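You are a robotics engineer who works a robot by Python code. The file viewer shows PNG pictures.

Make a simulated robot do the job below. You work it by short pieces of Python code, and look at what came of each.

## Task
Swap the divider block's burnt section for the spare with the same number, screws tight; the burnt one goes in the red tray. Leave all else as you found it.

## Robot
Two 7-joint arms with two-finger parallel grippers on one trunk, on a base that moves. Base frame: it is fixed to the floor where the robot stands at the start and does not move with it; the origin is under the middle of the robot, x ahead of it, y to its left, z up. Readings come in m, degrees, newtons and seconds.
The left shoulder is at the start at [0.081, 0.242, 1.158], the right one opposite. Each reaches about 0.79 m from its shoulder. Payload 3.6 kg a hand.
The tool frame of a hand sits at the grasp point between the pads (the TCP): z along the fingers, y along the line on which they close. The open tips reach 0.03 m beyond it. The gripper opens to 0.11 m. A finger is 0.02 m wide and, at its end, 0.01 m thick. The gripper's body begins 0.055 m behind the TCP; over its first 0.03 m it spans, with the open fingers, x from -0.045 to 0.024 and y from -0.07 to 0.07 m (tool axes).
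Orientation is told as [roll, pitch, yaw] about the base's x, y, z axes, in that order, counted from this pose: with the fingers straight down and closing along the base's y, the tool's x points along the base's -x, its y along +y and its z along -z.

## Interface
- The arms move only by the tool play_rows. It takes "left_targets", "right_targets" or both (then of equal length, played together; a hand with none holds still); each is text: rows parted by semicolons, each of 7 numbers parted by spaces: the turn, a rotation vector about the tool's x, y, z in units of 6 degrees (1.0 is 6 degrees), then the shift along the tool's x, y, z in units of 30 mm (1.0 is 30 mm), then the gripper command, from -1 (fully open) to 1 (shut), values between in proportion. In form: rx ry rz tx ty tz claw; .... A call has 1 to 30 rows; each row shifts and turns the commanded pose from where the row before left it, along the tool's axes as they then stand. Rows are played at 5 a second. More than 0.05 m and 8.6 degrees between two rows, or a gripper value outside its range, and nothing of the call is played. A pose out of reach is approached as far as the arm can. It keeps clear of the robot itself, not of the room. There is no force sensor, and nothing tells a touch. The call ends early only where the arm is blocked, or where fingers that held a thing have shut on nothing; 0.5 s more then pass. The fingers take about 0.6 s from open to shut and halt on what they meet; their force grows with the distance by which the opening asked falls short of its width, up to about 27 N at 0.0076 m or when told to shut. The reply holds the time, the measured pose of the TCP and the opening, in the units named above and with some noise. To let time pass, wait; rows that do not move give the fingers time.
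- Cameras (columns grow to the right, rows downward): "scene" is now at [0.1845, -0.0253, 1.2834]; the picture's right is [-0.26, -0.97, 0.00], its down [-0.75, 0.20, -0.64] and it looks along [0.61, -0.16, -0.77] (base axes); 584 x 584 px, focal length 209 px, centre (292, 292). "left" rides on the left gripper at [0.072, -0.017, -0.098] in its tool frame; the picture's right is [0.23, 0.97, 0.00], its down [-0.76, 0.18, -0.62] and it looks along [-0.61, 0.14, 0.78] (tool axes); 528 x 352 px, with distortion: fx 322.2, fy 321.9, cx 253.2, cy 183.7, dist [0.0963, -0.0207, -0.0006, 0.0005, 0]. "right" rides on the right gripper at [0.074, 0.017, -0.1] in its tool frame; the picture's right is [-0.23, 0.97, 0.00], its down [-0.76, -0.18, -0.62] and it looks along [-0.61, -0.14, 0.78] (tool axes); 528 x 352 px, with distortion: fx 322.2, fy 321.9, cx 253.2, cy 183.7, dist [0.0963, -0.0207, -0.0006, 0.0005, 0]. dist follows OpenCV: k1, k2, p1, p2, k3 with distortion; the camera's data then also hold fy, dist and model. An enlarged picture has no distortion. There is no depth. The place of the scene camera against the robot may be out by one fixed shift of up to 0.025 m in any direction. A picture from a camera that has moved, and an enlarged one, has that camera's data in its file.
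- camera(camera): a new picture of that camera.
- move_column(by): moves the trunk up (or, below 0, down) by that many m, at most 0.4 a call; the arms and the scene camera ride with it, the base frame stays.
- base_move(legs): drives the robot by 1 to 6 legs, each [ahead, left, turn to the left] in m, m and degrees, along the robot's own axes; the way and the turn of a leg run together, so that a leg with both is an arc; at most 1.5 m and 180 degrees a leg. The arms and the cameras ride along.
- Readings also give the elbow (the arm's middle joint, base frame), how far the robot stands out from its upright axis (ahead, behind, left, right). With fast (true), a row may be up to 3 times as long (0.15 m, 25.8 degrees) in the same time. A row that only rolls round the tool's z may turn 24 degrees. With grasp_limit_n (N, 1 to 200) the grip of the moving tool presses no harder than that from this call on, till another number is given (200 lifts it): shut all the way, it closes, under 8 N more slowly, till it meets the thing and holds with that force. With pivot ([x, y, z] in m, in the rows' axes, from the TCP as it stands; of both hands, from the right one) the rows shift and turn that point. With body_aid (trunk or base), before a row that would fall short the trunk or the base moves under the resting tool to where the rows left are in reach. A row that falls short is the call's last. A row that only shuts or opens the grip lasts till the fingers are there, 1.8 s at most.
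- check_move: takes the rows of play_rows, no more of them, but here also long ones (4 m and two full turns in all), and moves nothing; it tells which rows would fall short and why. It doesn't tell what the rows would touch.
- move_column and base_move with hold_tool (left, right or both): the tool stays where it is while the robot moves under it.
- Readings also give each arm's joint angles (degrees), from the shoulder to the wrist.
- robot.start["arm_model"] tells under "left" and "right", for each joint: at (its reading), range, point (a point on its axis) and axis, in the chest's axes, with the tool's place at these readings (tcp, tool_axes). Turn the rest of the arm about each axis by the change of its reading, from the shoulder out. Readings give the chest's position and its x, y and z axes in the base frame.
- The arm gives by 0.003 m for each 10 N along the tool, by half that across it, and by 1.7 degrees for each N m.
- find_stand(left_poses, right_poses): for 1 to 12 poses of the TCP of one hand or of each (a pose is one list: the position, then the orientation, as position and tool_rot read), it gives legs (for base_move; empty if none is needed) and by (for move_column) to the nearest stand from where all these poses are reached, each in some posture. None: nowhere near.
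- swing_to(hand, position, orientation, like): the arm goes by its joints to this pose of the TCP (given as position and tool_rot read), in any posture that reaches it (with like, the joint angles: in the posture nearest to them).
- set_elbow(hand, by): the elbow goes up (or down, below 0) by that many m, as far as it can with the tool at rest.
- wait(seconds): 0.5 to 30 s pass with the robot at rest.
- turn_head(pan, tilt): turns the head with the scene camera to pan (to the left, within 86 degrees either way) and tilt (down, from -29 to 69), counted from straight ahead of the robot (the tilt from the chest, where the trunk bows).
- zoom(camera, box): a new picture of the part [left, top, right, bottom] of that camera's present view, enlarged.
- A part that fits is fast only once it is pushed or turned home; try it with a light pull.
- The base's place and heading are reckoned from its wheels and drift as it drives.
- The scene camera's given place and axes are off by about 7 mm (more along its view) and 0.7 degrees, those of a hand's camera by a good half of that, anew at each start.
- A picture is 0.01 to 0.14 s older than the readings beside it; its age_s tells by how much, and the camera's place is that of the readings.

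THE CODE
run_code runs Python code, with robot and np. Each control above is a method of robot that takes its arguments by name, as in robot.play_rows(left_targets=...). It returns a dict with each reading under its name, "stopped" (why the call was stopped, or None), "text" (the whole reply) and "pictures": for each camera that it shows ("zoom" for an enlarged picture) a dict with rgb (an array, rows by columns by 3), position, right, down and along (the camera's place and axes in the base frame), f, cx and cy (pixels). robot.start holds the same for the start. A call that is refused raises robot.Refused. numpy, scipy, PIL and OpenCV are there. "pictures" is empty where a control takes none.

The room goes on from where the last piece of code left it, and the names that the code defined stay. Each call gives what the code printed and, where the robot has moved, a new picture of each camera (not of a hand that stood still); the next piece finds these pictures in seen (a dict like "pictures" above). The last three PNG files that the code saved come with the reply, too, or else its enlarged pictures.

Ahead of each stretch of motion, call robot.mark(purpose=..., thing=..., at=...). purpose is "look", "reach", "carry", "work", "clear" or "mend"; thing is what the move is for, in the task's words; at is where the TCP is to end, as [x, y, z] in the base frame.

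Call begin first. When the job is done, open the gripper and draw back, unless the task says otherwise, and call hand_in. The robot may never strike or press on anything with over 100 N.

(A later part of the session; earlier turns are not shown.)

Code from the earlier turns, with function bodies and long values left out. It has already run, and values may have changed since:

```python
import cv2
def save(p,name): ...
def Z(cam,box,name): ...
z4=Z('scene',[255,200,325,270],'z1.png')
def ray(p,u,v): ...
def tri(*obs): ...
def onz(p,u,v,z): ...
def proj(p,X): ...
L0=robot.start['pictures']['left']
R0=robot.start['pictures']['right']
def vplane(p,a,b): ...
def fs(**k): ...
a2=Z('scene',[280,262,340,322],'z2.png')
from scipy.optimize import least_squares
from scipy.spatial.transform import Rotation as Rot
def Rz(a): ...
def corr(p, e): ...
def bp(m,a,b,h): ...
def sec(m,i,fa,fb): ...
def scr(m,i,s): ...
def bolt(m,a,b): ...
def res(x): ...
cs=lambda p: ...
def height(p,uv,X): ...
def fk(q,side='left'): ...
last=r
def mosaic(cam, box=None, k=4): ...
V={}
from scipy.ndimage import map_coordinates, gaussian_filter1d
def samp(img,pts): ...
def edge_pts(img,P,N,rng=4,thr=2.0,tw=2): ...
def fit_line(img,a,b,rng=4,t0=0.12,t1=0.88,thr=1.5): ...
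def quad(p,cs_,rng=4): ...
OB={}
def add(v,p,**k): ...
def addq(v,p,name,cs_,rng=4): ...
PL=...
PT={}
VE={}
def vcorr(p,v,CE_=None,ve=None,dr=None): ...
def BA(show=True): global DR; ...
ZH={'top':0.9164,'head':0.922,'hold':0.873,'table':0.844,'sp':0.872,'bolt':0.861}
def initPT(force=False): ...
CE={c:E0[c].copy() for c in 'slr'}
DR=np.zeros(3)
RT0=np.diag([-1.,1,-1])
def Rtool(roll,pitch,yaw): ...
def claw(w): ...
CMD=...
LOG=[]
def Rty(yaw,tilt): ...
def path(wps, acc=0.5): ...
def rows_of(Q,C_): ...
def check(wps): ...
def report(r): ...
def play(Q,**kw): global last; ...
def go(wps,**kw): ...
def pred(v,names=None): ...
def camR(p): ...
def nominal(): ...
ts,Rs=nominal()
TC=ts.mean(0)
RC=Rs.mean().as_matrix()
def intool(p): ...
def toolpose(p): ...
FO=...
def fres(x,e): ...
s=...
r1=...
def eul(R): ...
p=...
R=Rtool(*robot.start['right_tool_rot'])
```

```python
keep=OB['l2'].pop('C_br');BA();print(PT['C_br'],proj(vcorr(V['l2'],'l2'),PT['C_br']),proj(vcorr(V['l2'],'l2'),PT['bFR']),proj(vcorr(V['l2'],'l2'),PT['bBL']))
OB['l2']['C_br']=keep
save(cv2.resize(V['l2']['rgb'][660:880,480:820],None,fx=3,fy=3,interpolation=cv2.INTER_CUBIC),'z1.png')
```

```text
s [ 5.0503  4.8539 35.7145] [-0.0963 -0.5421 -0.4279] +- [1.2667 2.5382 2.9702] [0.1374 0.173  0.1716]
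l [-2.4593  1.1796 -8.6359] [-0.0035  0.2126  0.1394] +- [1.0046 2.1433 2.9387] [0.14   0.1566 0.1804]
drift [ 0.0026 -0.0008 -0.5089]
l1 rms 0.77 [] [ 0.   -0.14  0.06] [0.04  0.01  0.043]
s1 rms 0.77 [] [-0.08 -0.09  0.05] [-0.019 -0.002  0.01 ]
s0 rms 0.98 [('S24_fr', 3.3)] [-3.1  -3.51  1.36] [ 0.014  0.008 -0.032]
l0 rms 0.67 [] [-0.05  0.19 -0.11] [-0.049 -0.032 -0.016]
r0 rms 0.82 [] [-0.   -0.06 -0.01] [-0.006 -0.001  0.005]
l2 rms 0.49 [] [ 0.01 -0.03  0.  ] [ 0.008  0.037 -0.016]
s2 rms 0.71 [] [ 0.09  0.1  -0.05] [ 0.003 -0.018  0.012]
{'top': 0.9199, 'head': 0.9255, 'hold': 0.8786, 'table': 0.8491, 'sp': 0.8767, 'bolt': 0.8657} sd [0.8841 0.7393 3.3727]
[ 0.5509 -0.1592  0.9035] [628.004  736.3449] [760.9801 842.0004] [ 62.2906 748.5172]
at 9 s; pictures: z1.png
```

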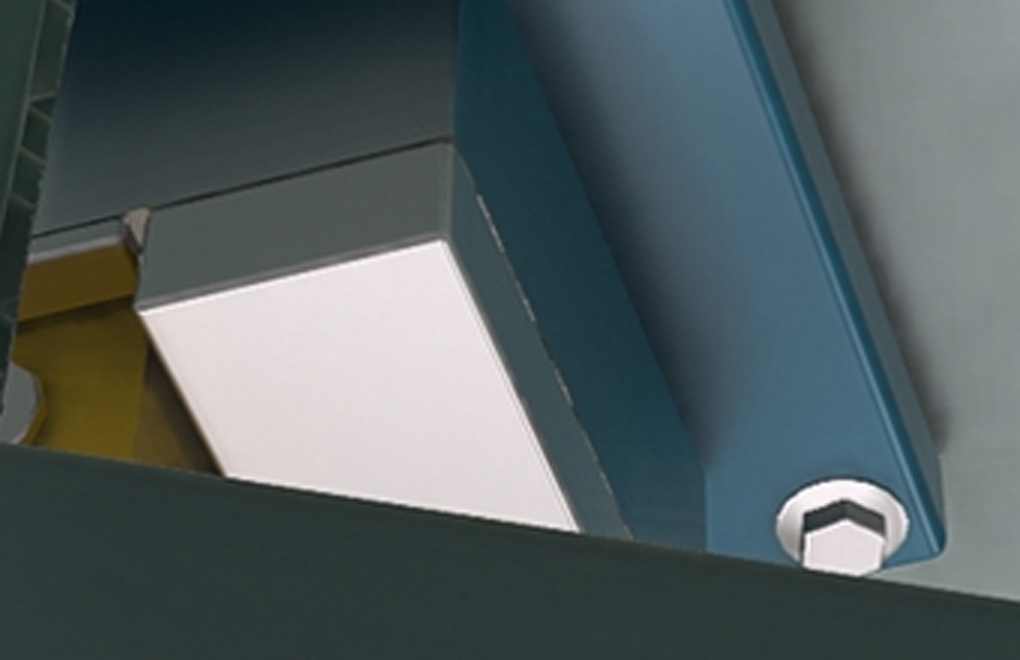

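```python
for v in OB: OB[v].pop('C_br',None)
PT.pop('C_br',None)
FP=np.array([.0098,.001,.031])
def BA(show=True):
    global DR,FP
    names=sorted({n for v in OB for n in OB[v] if sum(n in OB[w] for w in OB)>1});views=list(OB)
    initPT()
    for n in names:
        if n not in PT: PT[n]=tri(*[(vcorr(OB[v][n][0],v),*OB[v][n][1]) for v in views if n in OB[v]])[0]
    D={}
    for v in views:
        ns=[n for n in OB[v] if n in names]
        D[v]=(ns,[names.index(n) for n in ns],np.array([[(OB[v][n][1][0]-OB[v][n][0]['cx'])/OB[v][n][0]['f'],(OB[v][n][1][1]-OB[v][n][0]['cy'])/OB[v][n][0]['f']] for n in ns]),np.array([min(OB[v][n][0]['f'],1400)/(0.5 if n[0]=='L' else 1.2) for n in ns]),OB[v][ns[0]][0])
    groups=[[i for i,n in enumerate(names) if f(n)] for f in PL.values()]
    nv=len(views);B=24;NX=B+6*nv+3*len(names)
    def un(x): return dict(zip('slr',x[:18].reshape(3,6))),x[18:21],x[B:B+6*nv].reshape(nv,6),x[B+6*nv:].reshape(-1,3)
    Wt={v:np.ones(len(D[v][0])) for v in views}
    def rv(x,j):
        ce,dr,ve,X=un(x);v=views[j];ns,ix,xy,w,p=D[v];q=vcorr(p,v,ce,ve[j],dr);Y=(X[ix]-q['position'])@np.c_[q['right'],q['down'],q['along']]
        return ((Y[:,:2]/Y[:,2:]-xy)*w[:,None]).ravel()
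    def rlin(x):
        ce,dr,ve,X=un(x);r=[]
        for j,v in enumerate(views): r+=[ve[j,:3]/(0.008 if v=='s0' else 0.0003),ve[j,3:]/np.radians(0.06)]
        for c,(sp,sr) in dict(s=(np.array([.012,.012,.02]),.5),l=(np.array([.004,.004,.008]),.3),r=(np.array([.004,.004,.008]),.3)).items(): r+=[ce[c][:3]/sp,ce[c][3:]/np.radians(sr)]
        r+=[dr/[.003,.003,.6],[(x[23]-0.03)/0.0007]]
        for g in groups:
            if g: r.append((X[g,2]-X[g,2].mean())/0.0002)
        return np.concatenate(r)
    x=np.r_[CE['s'],CE['l'],CE['r'],DR,FP,np.ravel([VE.get(v,np.zeros(6)) for v in views]),np.ravel([PT[n] for n in names])]
    I=np.eye(NX);h=1e-6;r0=rlin(x);Jl=np.array([rlin(x+I[k])-r0 for k in range(NX)]).T
    for it in range(8):
        Js=[Jl];Rs_=[rlin(x)];E={}
        f0=fres(x[21:24],x[6:12]);J=np.zeros((len(f0),NX))
        for k in list(range(6,12))+[21,22,23]: y=x+h*I[k];J[:,k]=(fres(y[21:24],y[6:12])-f0)/h
        Js.append(J);Rs_.append(f0)
        for j,v in enumerate(views):
            f0=rv(x,j);J=np.zeros((len(f0),NX));c0=6*'slr'.index(v[0])
            for k in range(6): J[:,c0+k]=J[:,B+6*j+k]=(rv(x+h*I[c0+k],j)-f0)/h
            if v[1:]=='0':
                for k in (18,19,20): J[:,k]=(rv(x+h*I[k],j)-f0)/h
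            for k in range(3):
                y=x.copy();y[B+6*nv+k::3]+=h;J[np.arange(len(f0)),B+6*nv+3*np.repeat(D[v][1],2)+k]=(rv(y,j)-f0)/h
            e=np.linalg.norm(f0.reshape(-1,2),axis=1);E[v]=e;w=np.repeat(np.sqrt(np.minimum(1,2/np.maximum(e,1e-9))) if it>1 else np.ones(len(e)),2)
            Js.append(J*w[:,None]);Rs_.append(f0*w)
        J=np.vstack(Js);Hm=J.T@J;x=x-np.linalg.solve(Hm,J.T@np.concatenate(Rs_))
    ce,DR,ve,X=un(x);FP=x[21:24];CE.update(ce);VE.update(zip(views,ve));PT.update(zip(names,X))
    sd=un(np.sqrt(np.diag(np.linalg.inv(Hm))));ZH.update({k:float(X[g,2].mean()) for k,g in zip(PL,groups) if g})
    if show:
        for c in 'sl': print(c,ce[c][:3]*1000,np.degrees(ce[c][3:]),'+-',sd[0][c][:3]*1000,np.degrees(sd[0][c][3:]))
        print('drift',DR,'finger',FP*1000)
        for j,v in enumerate(views):
            e=E[v];print(v,'rms',round(float(np.sqrt((e**2).mean())),2),[(a,round(float(b),1)) for a,b in zip(D[v][0],e) if b>3],np.round(ve[j,:3]*1000,2),np.round(np.degrees(ve[j,3:]),3))
        print({k:round(v,4) for k,v in ZH.items()},'sd',sd[3][names.index('s12f')]*1000)
BA()
for n in ['s18f','s18b','h1','h2','H_fl','H_fr','H_bl','g_f','g_b']: print(n,PT[n])
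print('section',np.linalg.norm(PT['O_bl']-PT['O_fl']),np.linalg.norm(PT['O_bl']-PT['O_br']),np.linalg.norm(PT['h1']-PT['h2']))
hk=np.mean([onz(vcorr(V['s2'],'s2'),288,461,ZH['hold']),onz(vcorr(V['l1'],'l1'),538,966,ZH['hold']),onz(vcorr(z4,'s0'),340,386,ZH['hold'])],0);print('hk',hk)
def ymask(p,seed):
    im=p['rgb'].astype(int);m=((im[...,0]-im[...,2]>45)&(im[...,1]-im[...,2]>35)).astype(np.uint8)
    n,lab=cv2.connectedComponents(m);m=(lab==lab[seed[1],seed[0]]).astype(np.uint8)
    return max(cv2.findContours(m,cv2.RETR_EXTERNAL,cv2.CHAIN_APPROX_NONE)[0],key=len)[:,0].astype(float)
def rays(q,uv):
    d=q['along']+((uv[:,:1]-q['cx'])/q['f'])*q['right']+((uv[:,1:]-q['cy'])/q['f'])*q['down'];return q['position'],d/np.linalg.norm(d,axis=1)[:,None]
def sil(o,d,c,R,hs,r):
    t=((c-o)@d.T)[:,None]+np.linspace(-.05,.05,201);P=(o+d[:,None,:]*t[...,None]-c)@R;q=np.abs(P)-(hs-r)
    return (np.linalg.norm(np.maximum(q,0),axis=2)+np.minimum(q.max(2),0)-r).min(1)
HR=[]
for p,v,seed in [(V['l2'],'l2',(740,200)),(V['s2'],'s2',(300,300)),(z4,'s0',(340,150)),(V['l1'],'l1',(590,1100))]:
    uv=ymask(p,seed)
    if v=='l1': uv=uv[uv[:,1]<1175]
    HR.append(rays(vcorr(p,v),uv[::max(1,len(uv)//60)]))
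s=least_squares(lambda x:np.concatenate([sil(o,d,x[:3],Rot.from_euler('xyz',[0,x[8],x[3]],degrees=True).as_matrix(),x[4:7],x[7]) for o,d in HR])*1000,[hk[0],hk[1],.962,-8,.04,.008,.008,.004,0],x_scale='jac',loss='soft_l1',f_scale=.3)
print(s.x,np.sqrt((s.fun**2).mean()));HX=s.x
```

```text
s [ 7.4961  3.7186 31.0018] [ 0.0297 -0.9222 -0.4114] +- [0.764  0.9769 1.3874] [0.1143 0.094  0.1141]
l [ -5.8417   2.3095 -11.8284] [-0.0554  0.5875  0.1809] +- [0.3184 0.5479 1.2503] [0.1142 0.0903 0.1049]
drift [ 0.0014 -0.0002 -0.4134] finger [ 9.811   1.0982 30.0183]
l1 rms 0.71 [] [ 0.33 -0.18 -0.  ] [ 0.042  0.069 -0.006]
s1 rms 0.7 [] [-0.04 -0.05  0.03] [-0.006 -0.015  0.014]
s0 rms 0.8 [] [-1.54 -3.13  1.97] [ 0.005  0.021 -0.024]
l0 rms 1.2 [] [-0.    0.15 -0.14] [-0.037 -0.021 -0.011]
r0 rms 0.92 [] [-0.01 -0.02 -0.  ] [-0.013  0.003  0.001]
l2 rms 0.44 [] [0.35 0.01 0.1 ] [-0.001  0.069  0.001]
s2 rms 0.64 [] [ 0.04  0.06 -0.02] [ 0.002 -0.02   0.004]
{'top': 0.9217, 'head': 0.9272, 'hold': 0.881, 'table': 0.8514, 'sp': 0.8792, 'bolt': 0.8676} sd [0.5922 0.4748 1.4081]
s18f [ 0.4745 -0.1173  0.9272]
s18b [ 0.5051 -0.0894  0.9272]
h1 [ 0.6415 -0.1055  0.881 ]
h2 [ 0.6528 -0.1331  0.881 ]
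H_fl [ 0.6178 -0.094   0.8811]
H_fr [ 0.6547 -0.186   0.881 ]
H_bl [ 0.6506 -0.0804  0.881 ]
g_f [0.7933 0.0486 0.8792]
g_b [0.8176 0.0823 0.8792]
section 0.05765443211327546 0.02984559916348424 0.029882150501690467
hk [ 0.666  -0.1655  0.881 ]
[ 0.6682 -0.1649  0.9663 -7.37    0.0399  0.0088  0.0093  0.0062  0.5618] 0.46313724721693433
at 9 s; pictures: none, as the robot has not moved
```

```python
TC=np.array([.0717,-.0168,-.0983])
BA()
for n in ['s18f','s18b','h1','h2']: print(n,PT[n])
print('section',np.linalg.norm(PT['O_bl']-PT['O_fl']),np.linalg.norm(PT['O_bl']-PT['O_br']),np.linalg.norm(PT['h1']-PT['h2']),np.linalg.norm(PT['L12_bl']-PT['L24_bl']))
hks=np.array([onz(vcorr(V['s2'],'s2'),288,461,ZH['hold']),onz(vcorr(V['l1'],'l1'),538,966,ZH['hold']),onz(vcorr(z4,'s0'),340,386,ZH['hold'])]);print('hk',hks)
HR=[]
for p,v,seed in [(V['l2'],'l2',(740,200)),(V['s2'],'s2',(300,300)),(z4,'s0',(340,150)),(V['l1'],'l1',(590,1100))]:
    uv=ymask(p,seed)
    if v=='l1': uv=uv[uv[:,1]<1175]
    HR.append(rays(vcorr(p,v),uv[::max(1,len(uv)//60)]))
s=least_squares(lambda x:np.concatenate([sil(o,d,x[:3],Rot.from_euler('xyz',[0,x[8],x[3]],degrees=True).as_matrix(),x[4:7],x[7]) for o,d in HR])*1000,HX,x_scale='jac',loss='soft_l1',f_scale=.3)
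print(s.x,np.median(np.abs(s.fun)));HX=s.x
tp,tR=toolpose(corr(V['l2'],VE['l2']));print('tool',tp,eul(tR),'handle in tool',tR.T@(HX[:3]-tp)*1000)
```

```text
s [ 5.2486  4.0622 30.9127] [ 0.0484 -0.6638 -0.392 ] +- [0.7623 0.9754 1.3789] [0.1139 0.0935 0.1141]
l [ -3.837    1.3965 -12.5116] [-0.1094  0.3516  0.2126] +- [0.3156 0.5467 1.2433] [0.1139 0.0897 0.1049]
drift [ 0.0023  0.0009 -0.4499] finger [ 9.7731  0.8769 30.004 ]
l1 rms 0.69 [] [ 0.12 -0.07  0.01] [0.022 0.028 0.013]
s1 rms 0.7 [] [-0.06 -0.06  0.05] [-0.008 -0.003  0.004]
s0 rms 0.8 [] [-0.77 -2.45  1.53] [ 0.005  0.006 -0.009]
l0 rms 0.92 [] [ 0.01  0.13 -0.09] [-0.033 -0.012 -0.011]
r0 rms 0.84 [] [-0.02 -0.02 -0.01] [-0.01  -0.002  0.003]
l2 rms 0.45 [] [ 0.13 -0.02  0.09] [ 0.003  0.035 -0.009]
s2 rms 0.67 [] [ 0.07  0.06 -0.04] [ 0.004 -0.013 -0.   ]
{'top': 0.9212, 'head': 0.9267, 'hold': 0.88, 'table': 0.8504, 'sp': 0.8783, 'bolt': 0.8666} sd [0.5928 0.4733 1.41  ]
s18f [ 0.4745 -0.1168  0.9267]
s18b [ 0.5051 -0.0889  0.9267]
h1 [ 0.6422 -0.1057  0.88  ]
h2 [ 0.6534 -0.1335  0.88  ]
section 0.057810858337252156 0.029916186750399438 0.0300049886369302 0.06419748192162222
hk [[ 0.6665 -0.1663  0.88  ]
 [ 0.6672 -0.1657  0.88  ]
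 [ 0.6662 -0.1659  0.88  ]]
[ 0.6689 -0.1652  0.9655 -7.7554  0.0402  0.0088  0.0094  0.0062  0.8082] 0.14091378226965215
tool [ 0.6716 -0.1666  1.0211] [  0.1355   0.2617 171.9127] handle in tool [-3.1277 -1.1178 55.6254]
at 9 s; pictures: none, as the robot has not moved
```

```python
def grip(w,**kw):
    return play([np.r_[CMD['p'],CMD['yaw'],w,CMD['tilt']]],**kw)
def true_tool():
    p=robot.camera(camera='left')['pictures']['left'];tp,tR=toolpose(p)
    print('true tool',tp,eul(tR),'true-cmd mm',np.round((tp-CMD['p'])*1000,2),'rot',np.round(np.degrees(Rot.from_matrix(tR@CMD['R'].T).as_rotvec()),2));return tp,tR
robot.mark(purpose="reach",thing="hex key",at=[0.671,-0.166,0.944])
go([dict(p=[0.6709,-0.166,0.9444],yaw=-187.7,tilt=[0,1.2],w=0.036,v=0.12)])
true_tool()
grip(0.0)
true_tool()
KEYHOME=dict(CMD)
```

```text
t 9.9 pos [0.6694, -0.1659, 0.9452] err [-1.5  0.1  0.8] rot [0.0, -0.8, 172.0] cmdyaw 172.3 w 0.0361 q [75.6, 40.0, -58.7, 94.4, 122.9, -134.3, -50.8] elb [0.629, 0.1133, 1.0653] chest [0.16, -0.0439, 1.1592] 
true tool [ 0.6702 -0.1666  0.9464] [  0.1072  -1.04   171.9299] true-cmd mm [-0.73 -0.6   2.05] rot [ 0.03 -0.16 -0.37]
t 10.4 pos [0.6698, -0.1662, 0.9456] err [-1.1 -0.2  1.2] rot [0.0, -0.9, 172.4] cmdyaw 172.3 w 0.0174 q [75.8, 40.0, -58.8, 94.2, 123.0, -134.3, -50.4] elb [0.6312, 0.1084, 1.0652] chest [0.1601, -0.0439, 1.1592] 
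true tool [ 0.6698 -0.1664  0.947 ] [  0.0407  -0.9411 172.5023] true-cmd mm [-1.08 -0.36  2.6 ] rot [ 0.09 -0.26  0.2 ]
at 10 s; pictures: scene, left
```

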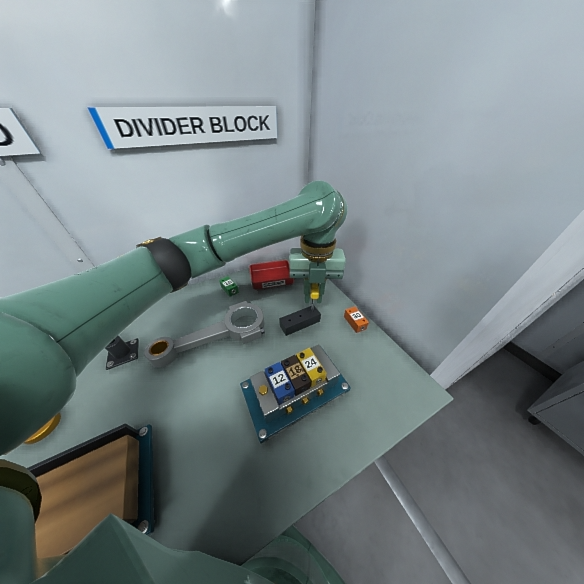

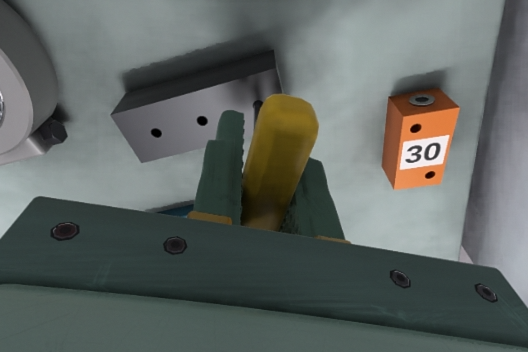

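```python
V['l3']=mosaic('left',[100,40,470,200],4);V['s3']=mosaic('scene',[268,250,365,347],6)
save(V['l3'],'z1.png');save(V['s3'],'z2.png');print(pred('l3'))
```

```text
{'o_f': (1284, 535), 'Hb_fr': (730, 252), 'Ob_fl': (1104, 502), 'H_fl': (158, 487), 'H_fr': (743, 340), 'H_bl': (40, 302), 'h1': (216, 369), 'h2': (396, 320), 'Hb_fl': (201, 395), 'L30_bl': (1183, 406), 'L30_br': (1353, 381), 'L30_fr': (1329, 492), 'L30_fl': (1170, 514), 'o_b': (1228, 355), 'H_br': (711, 36), 'Hb_bl': (100, 216), 'O_bl': (1181, 309), 'O_br': (1387, 276), 'O_fr': (1323, 569), 'O_fl': (1149, 593), 'Ob_bl': (1126, 230)}
at 10 s; pictures: z1.png, z2.png
```

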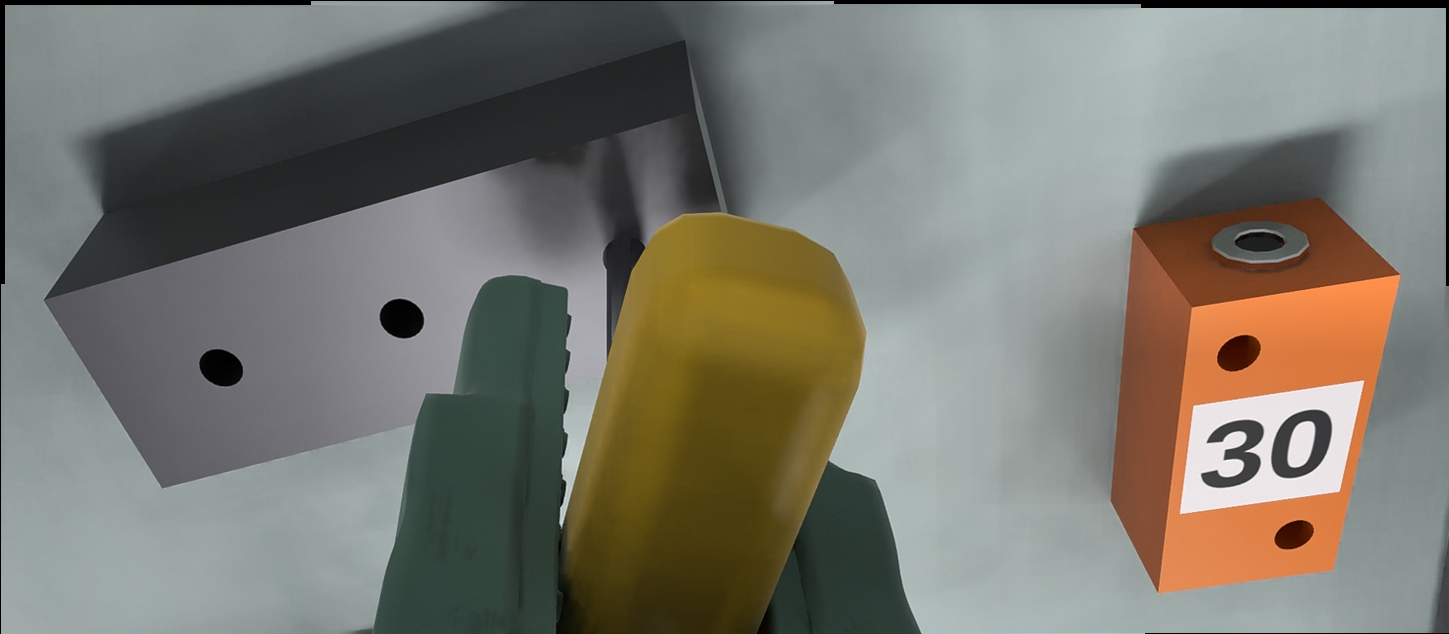

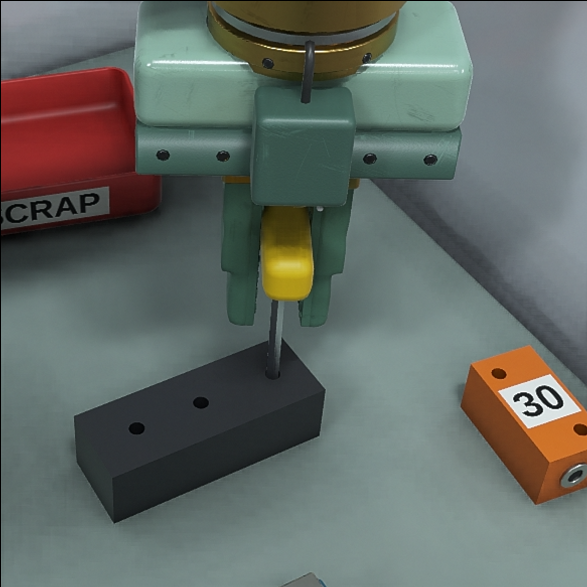

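```python
p=V['l3'];print(addq('l3',p,'L30',[(1194,406),(1364,380),(1340,491),(1180,514)]))
add('l3',p,H_bl=(44,299),H_fl=(162,488),h1=(221,367.5),h2=(401.5,318),o_b=(1238.5,353),o_f=(1294,534.5),Hb_bl=(104,213),O_bl=(1192,307),O_br=(1400,274),O_fr=(1334,568),O_fl=(1159,593),Ob_bl=(1134,228),Ob_fl=(1111,501))
BA()
def ortho(q,c,half,ppm=20,yaw=0):
    # plan view, +x (turned by yaw) up, +y left
    hx,hy=(half,half) if np.isscalar(half) else half
    a=np.arange(hx*ppm,-hx*ppm-1,-1)/ppm/1000;b=np.arange(hy*ppm,-hy*ppm-1,-1)/ppm/1000
    P=np.array(c)+(a[:,None,None]*Rz(yaw)[:,0]+b[None,:,None]*Rz(yaw)[:,1])-q['position']
    zc=P@q['along'];return cv2.remap(q['rgb'],(q['f']*(P@q['right'])/zc+q['cx']).astype(np.float32),(q['f']*(P@q['down'])/zc+q['cy']).astype(np.float32),cv2.INTER_CUBIC)
def bright(im,g=0.55): return (255*(im/255.)**g).astype(np.uint8)
def stretch(im,hi=110): return np.clip(im*(255./hi),0,255).astype(np.uint8)
ims=[np.hstack([stretch(ortho(vcorr(V[v],v),PT[n],8,25)) for v in ('l1','s1')]) for n in ('s18b','s18f')]
save(np.vstack(ims),'z1.png')
zk=Z('left',[235,85,295,125],'z2.png');save(stretch(zk['rgb']),'z2.png')
save(np.hstack([cv2.resize(V['s3']['rgb'][290:390,250:300],None,fx=6,fy=6,interpolation=cv2.INTER_CUBIC),cv2.resize(V['l1']['rgb'][950:1100,510:600],None,fx=4,fy=4,interpolation=cv2.INTER_CUBIC)]),'z3.png')
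for y in (-300,-330,-350,-370):
    check([dict(p=CMD['p']+[0,0,.09]),dict(p=[.507,-.089,1.036],yaw=y,tilt=[0,0])])
```

```text
1.0
s [ 5.5449  4.4128 32.1591] [ 0.0798 -0.6309 -0.3619] +- [0.7401 0.9386 1.2733] [0.1054 0.0887 0.1101]
l [ -3.8257   1.2154 -11.3668] [-0.1138  0.3379  0.2544] +- [0.3001 0.524  1.1491] [0.1026 0.0851 0.1005]
drift [ 0.0029  0.0001 -0.457 ] finger [ 9.701   0.5533 30.0236]
l1 rms 0.72 [] [0.09 0.01 0.02] [-0.003  0.021  0.013]
s1 rms 0.71 [] [-0.06 -0.06  0.05] [-0.008 -0.     0.004]
s0 rms 0.8 [] [-1.64 -2.27  1.31] [ 0.006  0.001 -0.008]
l0 rms 0.95 [] [-0.01  0.14 -0.1 ] [-0.036 -0.017 -0.014]
r0 rms 0.86 [] [-0.01 -0.03 -0.  ] [-0.01  -0.002  0.003]
l2 rms 0.28 [] [ 0.38 -0.05 -0.27] [0.025 0.086 0.013]
s2 rms 0.7 [] [ 0.07  0.06 -0.04] [ 0.004 -0.01  -0.001]
l3 rms 0.37 [] [-0.32  0.03  0.44] [-0.007 -0.055 -0.013]
{'top': 0.9208, 'head': 0.9264, 'hold': 0.8799, 'table': 0.8504, 'sp': 0.8782, 'bolt': 0.8664} sd [0.5576 0.422  1.3443]
18 rows: every row is in reach
21 rows: every row is in reach
24 rows: every row is in reach
26 rows: left hand would fall short: row 26 (row 26: joint 5, 7 at its end (1 is at the shoulder); short by 0.003 m and 4.0 degrees; another posture of the arm reaches the last pose; with body_aid the robot looks for a place from which the rows are in reach)
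at 10 s; pictures: scene, z1.png, z2.png, z3.png
```

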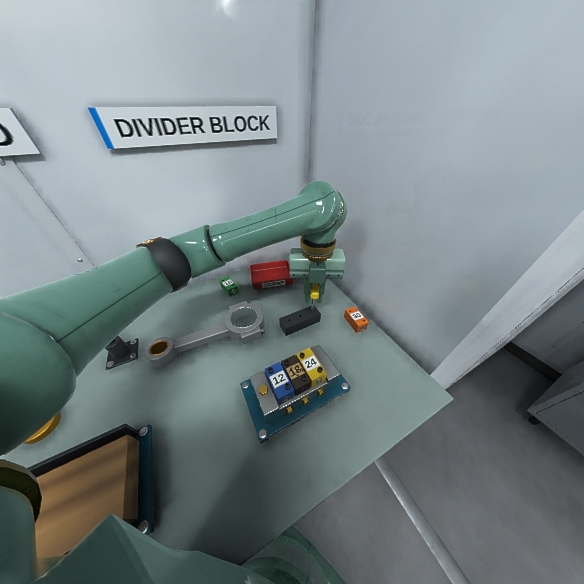

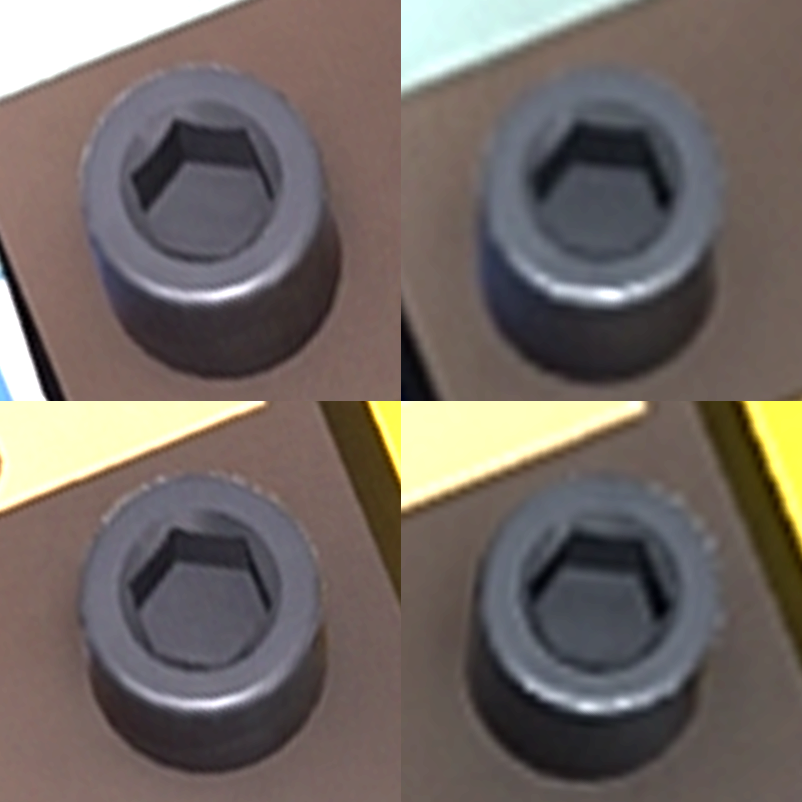

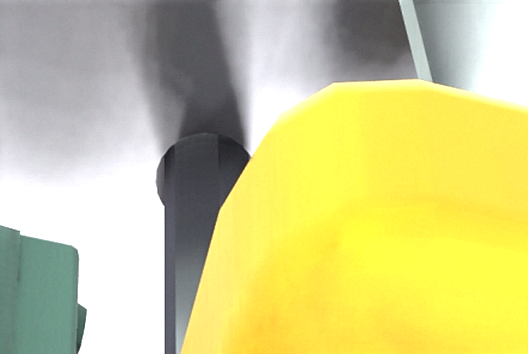

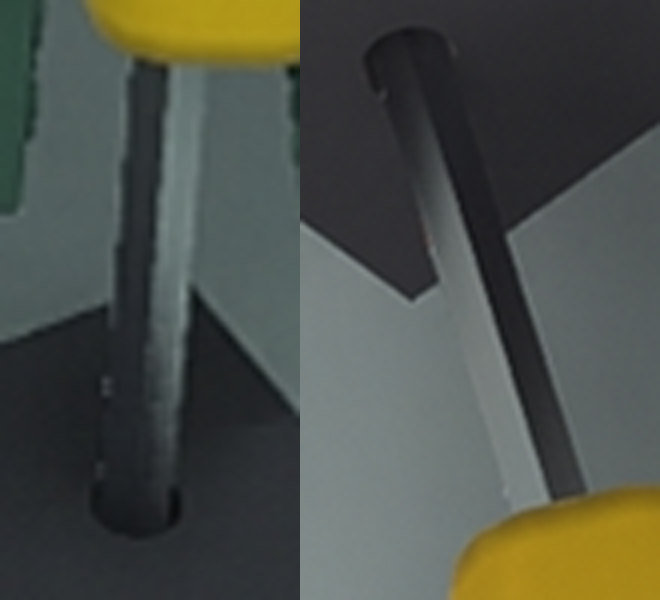

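```python
robot.mark(purpose="carry",thing="hex key to the rear screw of the burnt section",at=[0.506,-0.089,1.015])
p0=CMD['p'].copy()
go([dict(p=p0+[0.0007,0,0.04],v=0.07,r=0.004),dict(p=p0+[-0.005,0.002,0.10],yaw=-210,tilt=[0,0.5],r=0.03),dict(p=[.506,-.089,1.036],yaw=-337.7,tilt=[0,0])])
true_tool()
V['l4']=mosaic('left',[100,0,440,200],4);V['s4']=mosaic('scene',[240,300,337,397],6)
true_tool()
save(V['l4'],'z1.png');save(V['s4'],'z2.png');print(pred('l4'))
```

```text
t 15.3 pos [0.506, -0.0886, 1.0364] err [0.  0.4 0.4] rot [-0.3, 0.2, 22.1] cmdyaw 22.3 w 0.0173 q [88.9, 48.4, -62.2, 134.7, 152.5, -139.8, -157.8] elb [0.6401, 0.1485, 1.1301] chest [0.1604, -0.0437, 1.1617] 
true tool [ 0.5046 -0.0901  1.0367] [-0.0631  0.0681 22.0891] true-cmd mm [-1.45 -1.11  0.7 ] rot [-0.08  0.04 -0.21]
true tool [ 0.5046 -0.0901  1.0367] [-0.0631  0.0681 22.0891] true-cmd mm [-1.45 -1.11  0.7 ] rot [-0.08  0.04 -0.21]
{'s18f': (586, 27), 'bBL': (920, 387), 'L12_bl': (837, 287), 'L12_br': (693, 253), 'L12_fr': (730, 119), 'L12_fl': (882, 157), 'L24_bl': (476, 202), 'L24_br': (320, 165), 'L24_fr': (333, 19), 'L24_fl': (499, 60), 'S12_bl': (814, 382), 'S12_br': (656, 346), 'S24_bl': (472, 304), 'S24_br': (299, 267), 's12b': (794, 336), 's12f': (787, 79), 's18b': (617, 293), 's24b': (432, 252), 'H_fl': (326, 587), 'H_bl': (313, 700), 'h1': (240, 630), 'h2': (116, 608), 'Hb_fl': (345, 524), 'Hb_bl': (330, 635)}
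at 15 s; pictures: scene, left, z1.png, z2.png
```

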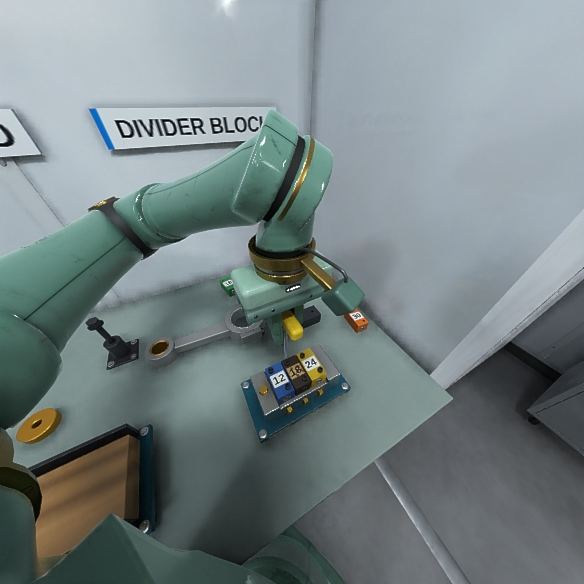

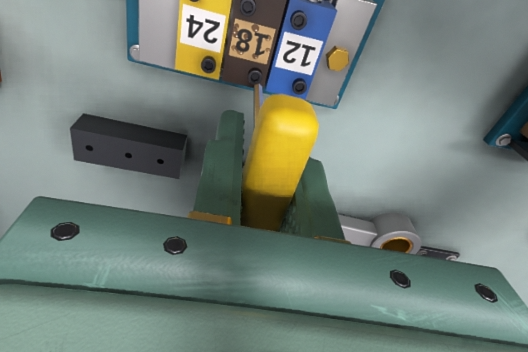

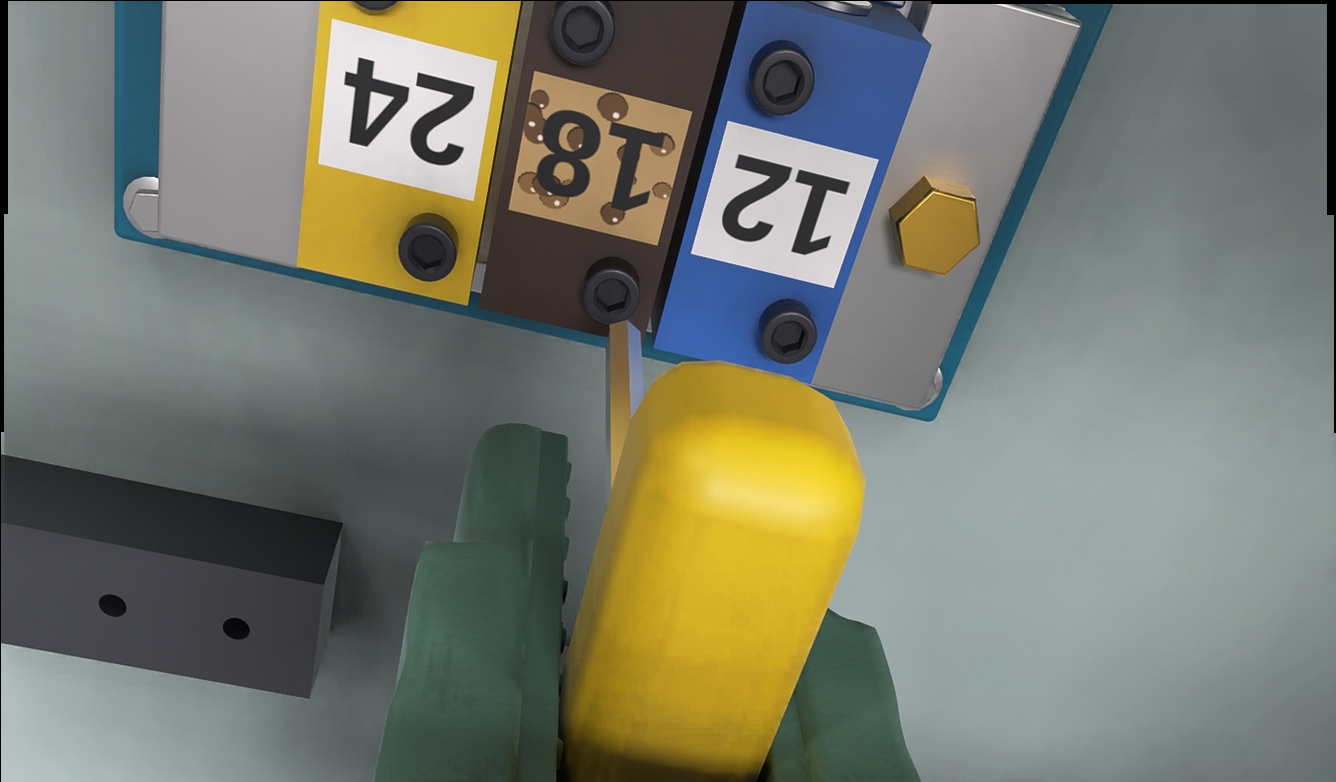

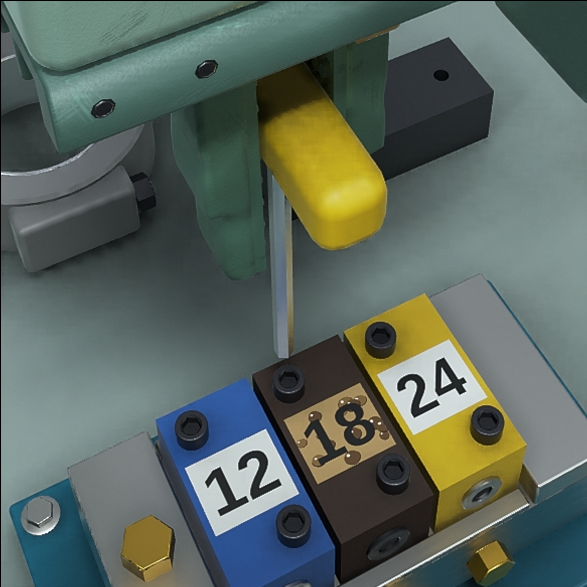

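```python
def autoq(v,names=('L12','L24'),rng=8):
    q=vcorr(V[v],v);out=[]
    for n in names:
        c=[proj(q,PT[n+'_'+s]) for s in ['bl','br','fr','fl']]
        try:
            c2=quad(V[v],c,rng);out.append((n,round(float(np.abs(c2-np.array(c)).max()),1),addq(v,V[v],n,c2,3)))
        except Exception as e: out.append((n,'fail'))
    return out
print(autoq('l4'),autoq('s4'))
add('l4',V['l4'],h1=(236,628.5),h2=(112.5,605.5),H_fl=(323,585),H_bl=(310,698),Hb_fl=(342,523),S24_bl=(468,305),S24_br=(297,266),S12_br=(653,348))
add('s4',V['s4'],hk=(441,75.5),H_fr=(493,92),H_br=(450,35),Hb_fr=(488,137))
add('l3',V['l3'],hk=(626,257));add('l1',V['l1'],hk=(538,966))
PL['hold']=lambda n:n[:2]=='H_' or n in('h1','h2','hk')
BA()
def blockframe():
    c12=np.mean([PT['L12_'+s] for s in ['bl','br','fr','fl']],0);c24=np.mean([PT['L24_'+s] for s in ['bl','br','fr','fl']],0)
    d=c12-c24;return (c12+c24)/2,np.degrees(np.arctan2(d[1],d[0]))-90,np.linalg.norm(d)
BC,BY,dd=blockframe();print(BC,BY,dd)
inb=lambda X:Rz(-BY)@(np.array(X)-BC)*1000
for n in ['s12b','s12f','s18b','s18f','s24b','s24f','S12_bl','S12_br','S24_bl','S24_br','S24_fr','L12_bl','L12_fr','h1','h2','hk']: print(n,inb(PT[n]))
oc=np.mean([PT['O_'+s] for s in ['bl','br','fr','fl']],0);d=PT['O_bl']+PT['O_br']-PT['O_fl']-PT['O_fr'];oy=np.degrees(np.arctan2(d[1],d[0]))
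for n in ['o_b','o_f','O_bl','O_fr','L30_bl','L30_fr']: print(n,Rz(-oy)@(PT[n]-oc)*1000)
zk=Z('left',[225,55,291,99],'z2.png');save(cv2.resize(stretch(zk['rgb'],160),None,fx=2,fy=2,interpolation=cv2.INTER_CUBIC),'z2.png')
save(cv2.resize(stretch(V['s4']['rgb'][320:420,240:340],200),None,fx=8,fy=8,interpolation=cv2.INTER_CUBIC),'z1.png')
```

```text
[('L12', 3.7, 0.0), ('L24', 3.2, 0.0)] [('L12', 0.4, 0.0), ('L24', 6.3, 0.0)]
s [ 5.3732  4.1619 32.3698] [ 0.0414 -0.5927 -0.3182] +- [0.5603 0.8425 1.0502] [0.0879 0.076  0.0938]
l [ -3.8173   1.271  -11.1355] [-0.0837  0.3552  0.2261] +- [0.27   0.5024 0.8965] [0.0843 0.075  0.086 ]
drift [ 0.0029  0.0005 -0.4891] finger [ 9.6846  0.4896 30.0184]
l1 rms 0.73 [] [0.17 0.07 0.07] [ 0.004 -0.025  0.091]
s1 rms 0.78 [] [-0.07 -0.05  0.07] [-0.011  0.004  0.013]
s0 rms 0.83 [] [-1.75 -2.08  1.14] [ 0.021 -0.001 -0.009]
l0 rms 0.99 [] [-0.    0.14 -0.1 ] [-0.038 -0.017 -0.009]
r0 rms 0.86 [] [-0.01 -0.03 -0.  ] [-0.01  -0.001  0.003]
l2 rms 0.28 [] [ 0.42 -0.07 -0.22] [0.027 0.09  0.021]
s2 rms 0.67 [] [ 0.03  0.07 -0.01] [-0.    -0.005  0.005]
l3 rms 0.36 [] [-0.27 -0.01  0.48] [-0.001 -0.049 -0.011]
l4 rms 0.51 [] [ 0.1   0.03 -0.12] [-0.013  0.072 -0.096]
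s4 rms 5.29 [('L24_bl', 12.3), ('L24_fl', 13.4)] [ 0.04 -0.02 -0.05] [-0.009 -0.007 -0.014]
{'top': 0.9202, 'head': 0.9257, 'hold': 0.8798, 'table': 0.85, 'sp': 0.8778, 'bolt': 0.8657} sd [0.4213 0.3142 1.0814]
[ 0.4912 -0.1034  0.9201] 21.967281299816307 0.0641961485039493
s12b [19.3165 39.3333  5.571 ]
s12f [-19.8237  25.1193   5.5681]
s18b [18.9775  7.3191  5.5738]
s18f [-19.8845  -6.9401   5.5637]
s24b [ 19.2301 -24.7922   5.5953]
s24f [-19.7176 -39.2092   5.4955]
S12_bl [28.8669 47.0355  0.0079]
S12_br [28.9232 17.0103  0.0185]
S24_bl [ 28.8495 -16.8354  -0.0244]
S24_br [ 28.9298 -46.9918   0.0009]
S24_fr [-29.1844 -46.5421   0.0759]
L12_bl [11.0906 45.1993 -0.0259]
L12_fr [-11.0894  18.9935  -0.0013]
h1 [139.0095 -59.4528 -40.4279]
h2 [139.0417 -89.3511 -40.462 ]
hk [ 139.2104 -124.3517  -40.362 ]
o_b [19.4225  7.0153  0.0548]
o_f [-19.6019  -6.9258   0.0353]
O_bl [28.8684 14.9313 -0.0626]
O_fr [-28.8588 -14.9842  -0.0222]
L30_bl [11.028  13.0879  0.25  ]
L30_fr [-11.1739 -12.9804   0.1638]
at 15 s; pictures: z2.png, z1.png
```

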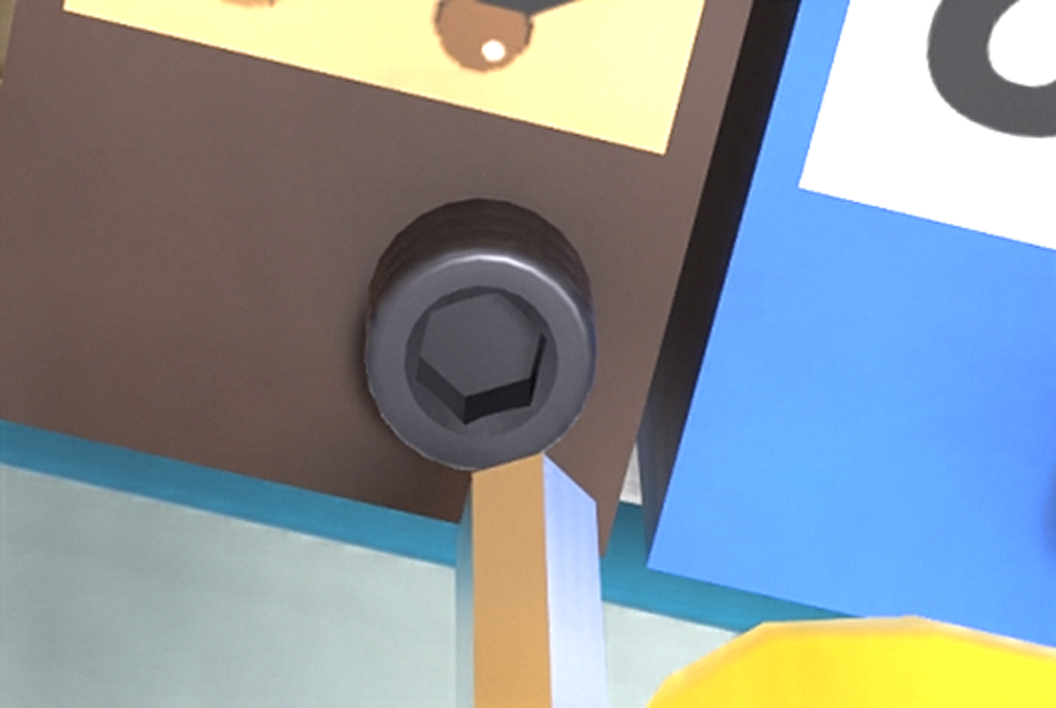

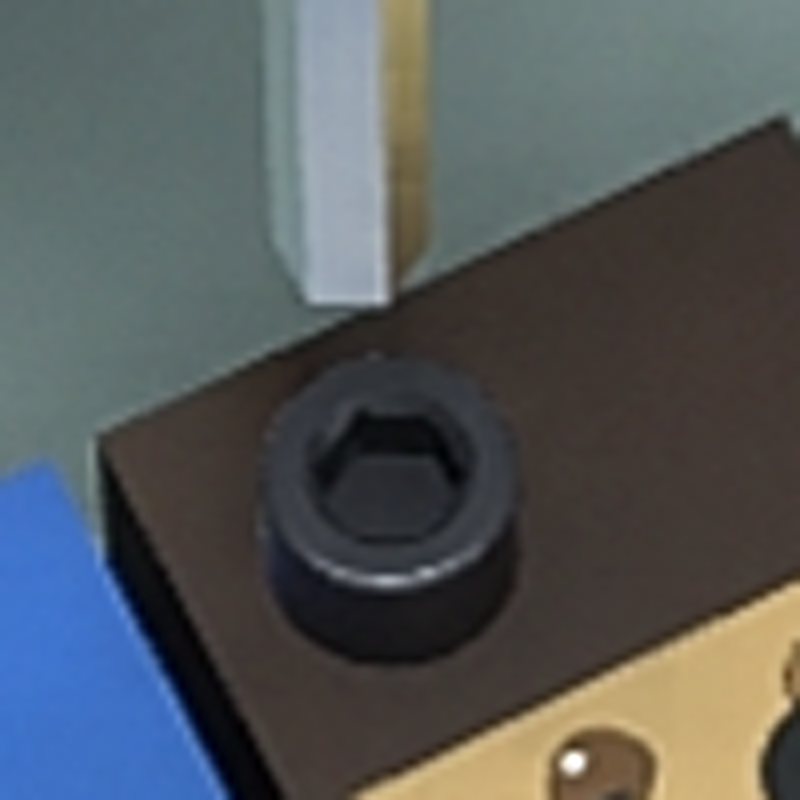

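```python
print(autoq('s4',rng=3));BA(False);BC,BY,dd=blockframe();print(BC,BY,dd,ZH)
def B(u,w,h=0): return BC+Rz(BY)@np.array([u,w,h])/1000
ql=vcorr(zk,'l4');qs=vcorr(V['s4'],'s4');tp,tR=toolpose(corr(V['l4'],VE['l4']))
obs=[(ql,0,(543,453)),(ql,-60,(472,474)),(ql,60,(597,502)),(ql,-120,(457,541))]
obs=[(q,a,(np.array(uv)+.5)/2-1+0.5+0.5) for q,a,uv in obs]+[(qs,a,np.array([240,320])+(np.array(uv)+.5)/8-.5) for a,uv in [(0,(391,303)),(60,(306,303)),(120,(273,243)),(-60,(432,243))]]
def tr(x): return np.ravel([proj(q,tp+tR@(x[:3]+x[3]*np.array([np.cos(np.radians(a+x[4])),np.sin(np.radians(a+x[4])),0])))-uv for q,a,uv in obs])
s=least_squares(tr,[0,0,.09,.0029,0],x_scale='jac');print(s.x[:4]*1000,s.x[4],s.fun);TIP=s.x[:3]
print('tip',inb(tp+tR@TIP),'socket seen',inb(onz(ql,481/2,362/2,BC[2]+.006)),inb(onz(qs,240+389/8-.44,320+470/8-.44,BC[2]+.006)))
tp3,tR3=toolpose(corr(V['l3'],VE['l3']));print('hole in tool at grasp',tR3.T@(PT['hk']-tp3)*1000,'tip z then',tp3+tR3@TIP)
uv=ymask(V['l4'],(760,450));uv=uv[(uv[:,1]<760)&((uv[:,0]>650)|(uv[:,1]>520))]
HR=[rays(vcorr(V['l4'],'l4'),uv[::10])]
s=least_squares(lambda x:np.concatenate([sil(o,d,tp+tR@x[:3],tR,HX[4:7],HX[7]) for o,d in HR])*1000,[0,0,-.02],x_scale='jac',loss='soft_l1',f_scale=.3);print('handle in tool',s.x*1000,np.median(np.abs(s.fun)))
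```

```text
[('L12', 0.4, 0.0), ('L24', 0.5, 0.0)]
[ 0.4912 -0.1034  0.9201] 21.96217688885261 0.06423041413140318 {'top': 0.9200765659598342, 'head': 0.9256322189915709, 'hold': 0.8797544308816427, 'table': 0.8500406547016093, 'sp': 0.8778349445382576, 'bolt': 0.8656262366470807}
[-1.7193  1.0935 92.7959  2.9088] 0.010632411205585736 [ 0.224  -0.1126  0.5624 -0.2131 -0.4704 -0.3547 -0.3273  0.6502 -0.3605  0.2928  0.2892 -0.0439 -0.0005 -0.5026 -0.0265  0.1632]
tip [18.895   8.5062 23.9573] socket seen [19.4499  6.9701  6.    ] [19.3698  7.1532  6.    ]
hole in tool at grasp [-1.5047  0.9503 66.8822] tip z then [ 0.6661 -0.1667  0.8539]
handle in tool [ -0.5481   0.0956 -18.3517] 0.12739066955468448
at 15 s; pictures: none, as the robot has not moved
```

```python
NV=[10]
def pnp(p,obs,sp=0.0004,sr=0.07):
    c=p['cam']
    f=lambda e:np.r_[np.ravel([(proj(corr(p,CE[c]+e),X)-uv)/0.5 for X,uv in obs]),e[:3]/sp,e[3:]/np.radians(sr)]
    s=least_squares(f,np.zeros(6),x_scale='jac');return s.x,np.abs(s.fun[:-6]).max()*0.5
def label_obs(p,names=('L12','L24'),rng=6):
    q=corr(p,CE[p['cam']]);H,W=p['rgb'].shape[:2];out=[]
    for n in names:
        Xs=[PT[n+'_'+s] for s in ['bl','br','fr','fl']];cen=proj(q,np.mean(Xs,0))
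        for i in range(4):
            a,b=Xs[i],Xs[(i+1)%4];P3=a+(b-a)*np.linspace(.1,.9,12)[:,None];P=np.array([proj(q,X) for X in P3]);d=P[-1]-P[0];nn=np.array([-d[1],d[0]])/np.linalg.norm(d)
            if nn@(P[0]-cen)<0: nn=-nn
            s=np.arange(-rng-3,rng+3.01,.25);prof=samp(p['rgb'],P[:,None,:]+nn*s[None,:,None])
            ch=(prof[...,2]-prof[...,0])*(1 if n=='L12' else -1)
            g=gaussian_filter1d(ch,3.5,axis=1,order=1)*4;g[:,:12]=0;g[:,-12:]=0
            for k in range(12):
                j=g[k].argmax()
                if 14<P[k,0]<W-14 and 14<P[k,1]<H-14 and g[k,j]>10 and abs(ch[k,j-12])<0.3*ch[k,j+12] and prof[k,j-12].min()>90: out.append((P3[k],P[k]+nn*s[j],nn))
    return out
def locate(p,names=('L12','L24')):
    ob=label_obs(p,names,8 if p['cam']=='l' else 3);c=p['cam']
    if len(ob)<12: print('few label edges',len(ob));return np.zeros(6)
    X=np.array([o[0] for o in ob]);U=np.array([o[1] for o in ob]);N=np.array([o[2] for o in ob])
    def f(e):
        q=corr(p,CE[c]+e);Y=(X-q['position'])@camR(q);uv=q['f']*Y[:,:2]/Y[:,2:]+[q['cx'],q['cy']]
        r=((uv-U)*N).sum(1);return np.r_[np.sign(r)*np.sqrt(2*(np.sqrt(1+r*r)-1)),e[:3]/.0004,e[3:]/np.radians(.07)]
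    s=least_squares(f,np.zeros(6),x_scale='jac');print(' located',c,len(ob),'med',round(float(np.median(np.abs(s.fun[:-6]))),2),np.round(s.x[:3]*1000,2),np.round(np.degrees(s.x[3:]),2));return s.x
def boxfor(cam,Xs,m=8):
    p=robot.camera(camera=cam)['pictures'][cam];q=corr(p,CE[cam[0]]);uv=np.array([proj(q,X) for X in Xs])
    return [uv[:,0].min()-m,uv[:,1].min()-m,uv[:,0].max()+m,uv[:,1].max()+m]
def lookblock(k=3):
    p=mosaic('left',boxfor('left',[B(a,b) for a in(-29,29) for b in(-47,47)],2),k);e=locate(p)
    tp,tR=toolpose(corr(p,e));q=corr(p,CE['l']+e);q['tp'],q['tR']=tp,tR;q['raw']=p
    print(' true-cmd mm',np.round((tp-CMD['p'])*1000,2),'rot',np.round(np.degrees(Rot.from_matrix(tR@CMD['R'].T).as_rotvec()),2),'yaw-block',round(eul(tR)[2]-BY,2));return q
def lookscene(X,k=6):
    return corr(mosaic('scene',boxfor('scene',[X]),k),CE['s'])
def crop(q,X,h,sc,hi=200):
    uv=proj(q,X);A=np.array([[sc,0,sc*(h-uv[0])],[0,sc,sc*(h-uv[1])]]);return stretch(cv2.warpAffine(q['rgb'],A,(int(2*h*sc),int(2*h*sc)),flags=cv2.INTER_CUBIC),hi)
def dot(im,q,X0,X,h,sc,col=(255,0,0)):
    uv=(proj(q,X)-proj(q,X0)+h)*sc;cv2.circle(im,(int(round(uv[0])),int(round(uv[1]))),2,col,-1)
def keyview(S,name='z1.png'):
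    global ql,qs
    ql=lookblock();qs=lookscene(S);tip=ql['tp']+ql['tR']@TIP;print('tip in block',inb(tip))
    z=robot.zoom(camera='left',box=[212,54,300,113])['pictures']['zoom'];z.update({k:ql[k] for k in('position','right','down','along')})
    a=crop(z,tip,100,3);b=crop(qs,tip,50,6)
    for an in range(0,360,60):
        X=tip+ql['tR']@(.0029*np.array([np.cos(np.radians(an)),np.sin(np.radians(an)),0]));dot(a,z,tip,X,100,3);dot(b,qs,tip,X,50,6)
    save(np.hstack([a,b]),name);return tip
SB=(19.5,7.0);SF=(-19.5,-7.0)
robot.mark(purpose="work",thing="rear screw of the burnt section",at=[0.505,-0.09,1.015])
go([dict(p=CMD['p']+B(*SB,8.0)-(tp+tR@TIP),v=0.05)])
tip=keyview(B(*SB,6))
```

```text
t 16.1 pos [0.5065, -0.0897, 1.0207] err [-0.6  0.5  0.7] rot [-0.2, 0.1, 22.3] cmdyaw 22.3 w 0.0173 q [85.3, 48.3, -61.8, 135.1, 148.9, -139.6, -158.6] elb [0.64, 0.1486, 1.1159] chest [0.1603, -0.0437, 1.1617] 
 located l 96 med 0.07 [-0.23  0.27  1.33] [-0.08 -0.05  0.02]
 true-cmd mm [-0.86 -0.48  1.19] rot [-0.18 -0.14 -0.11] yaw-block 0.23
tip in block [20.5493  6.8895  8.3679]
at 16 s; pictures: scene, left, z1.png
```

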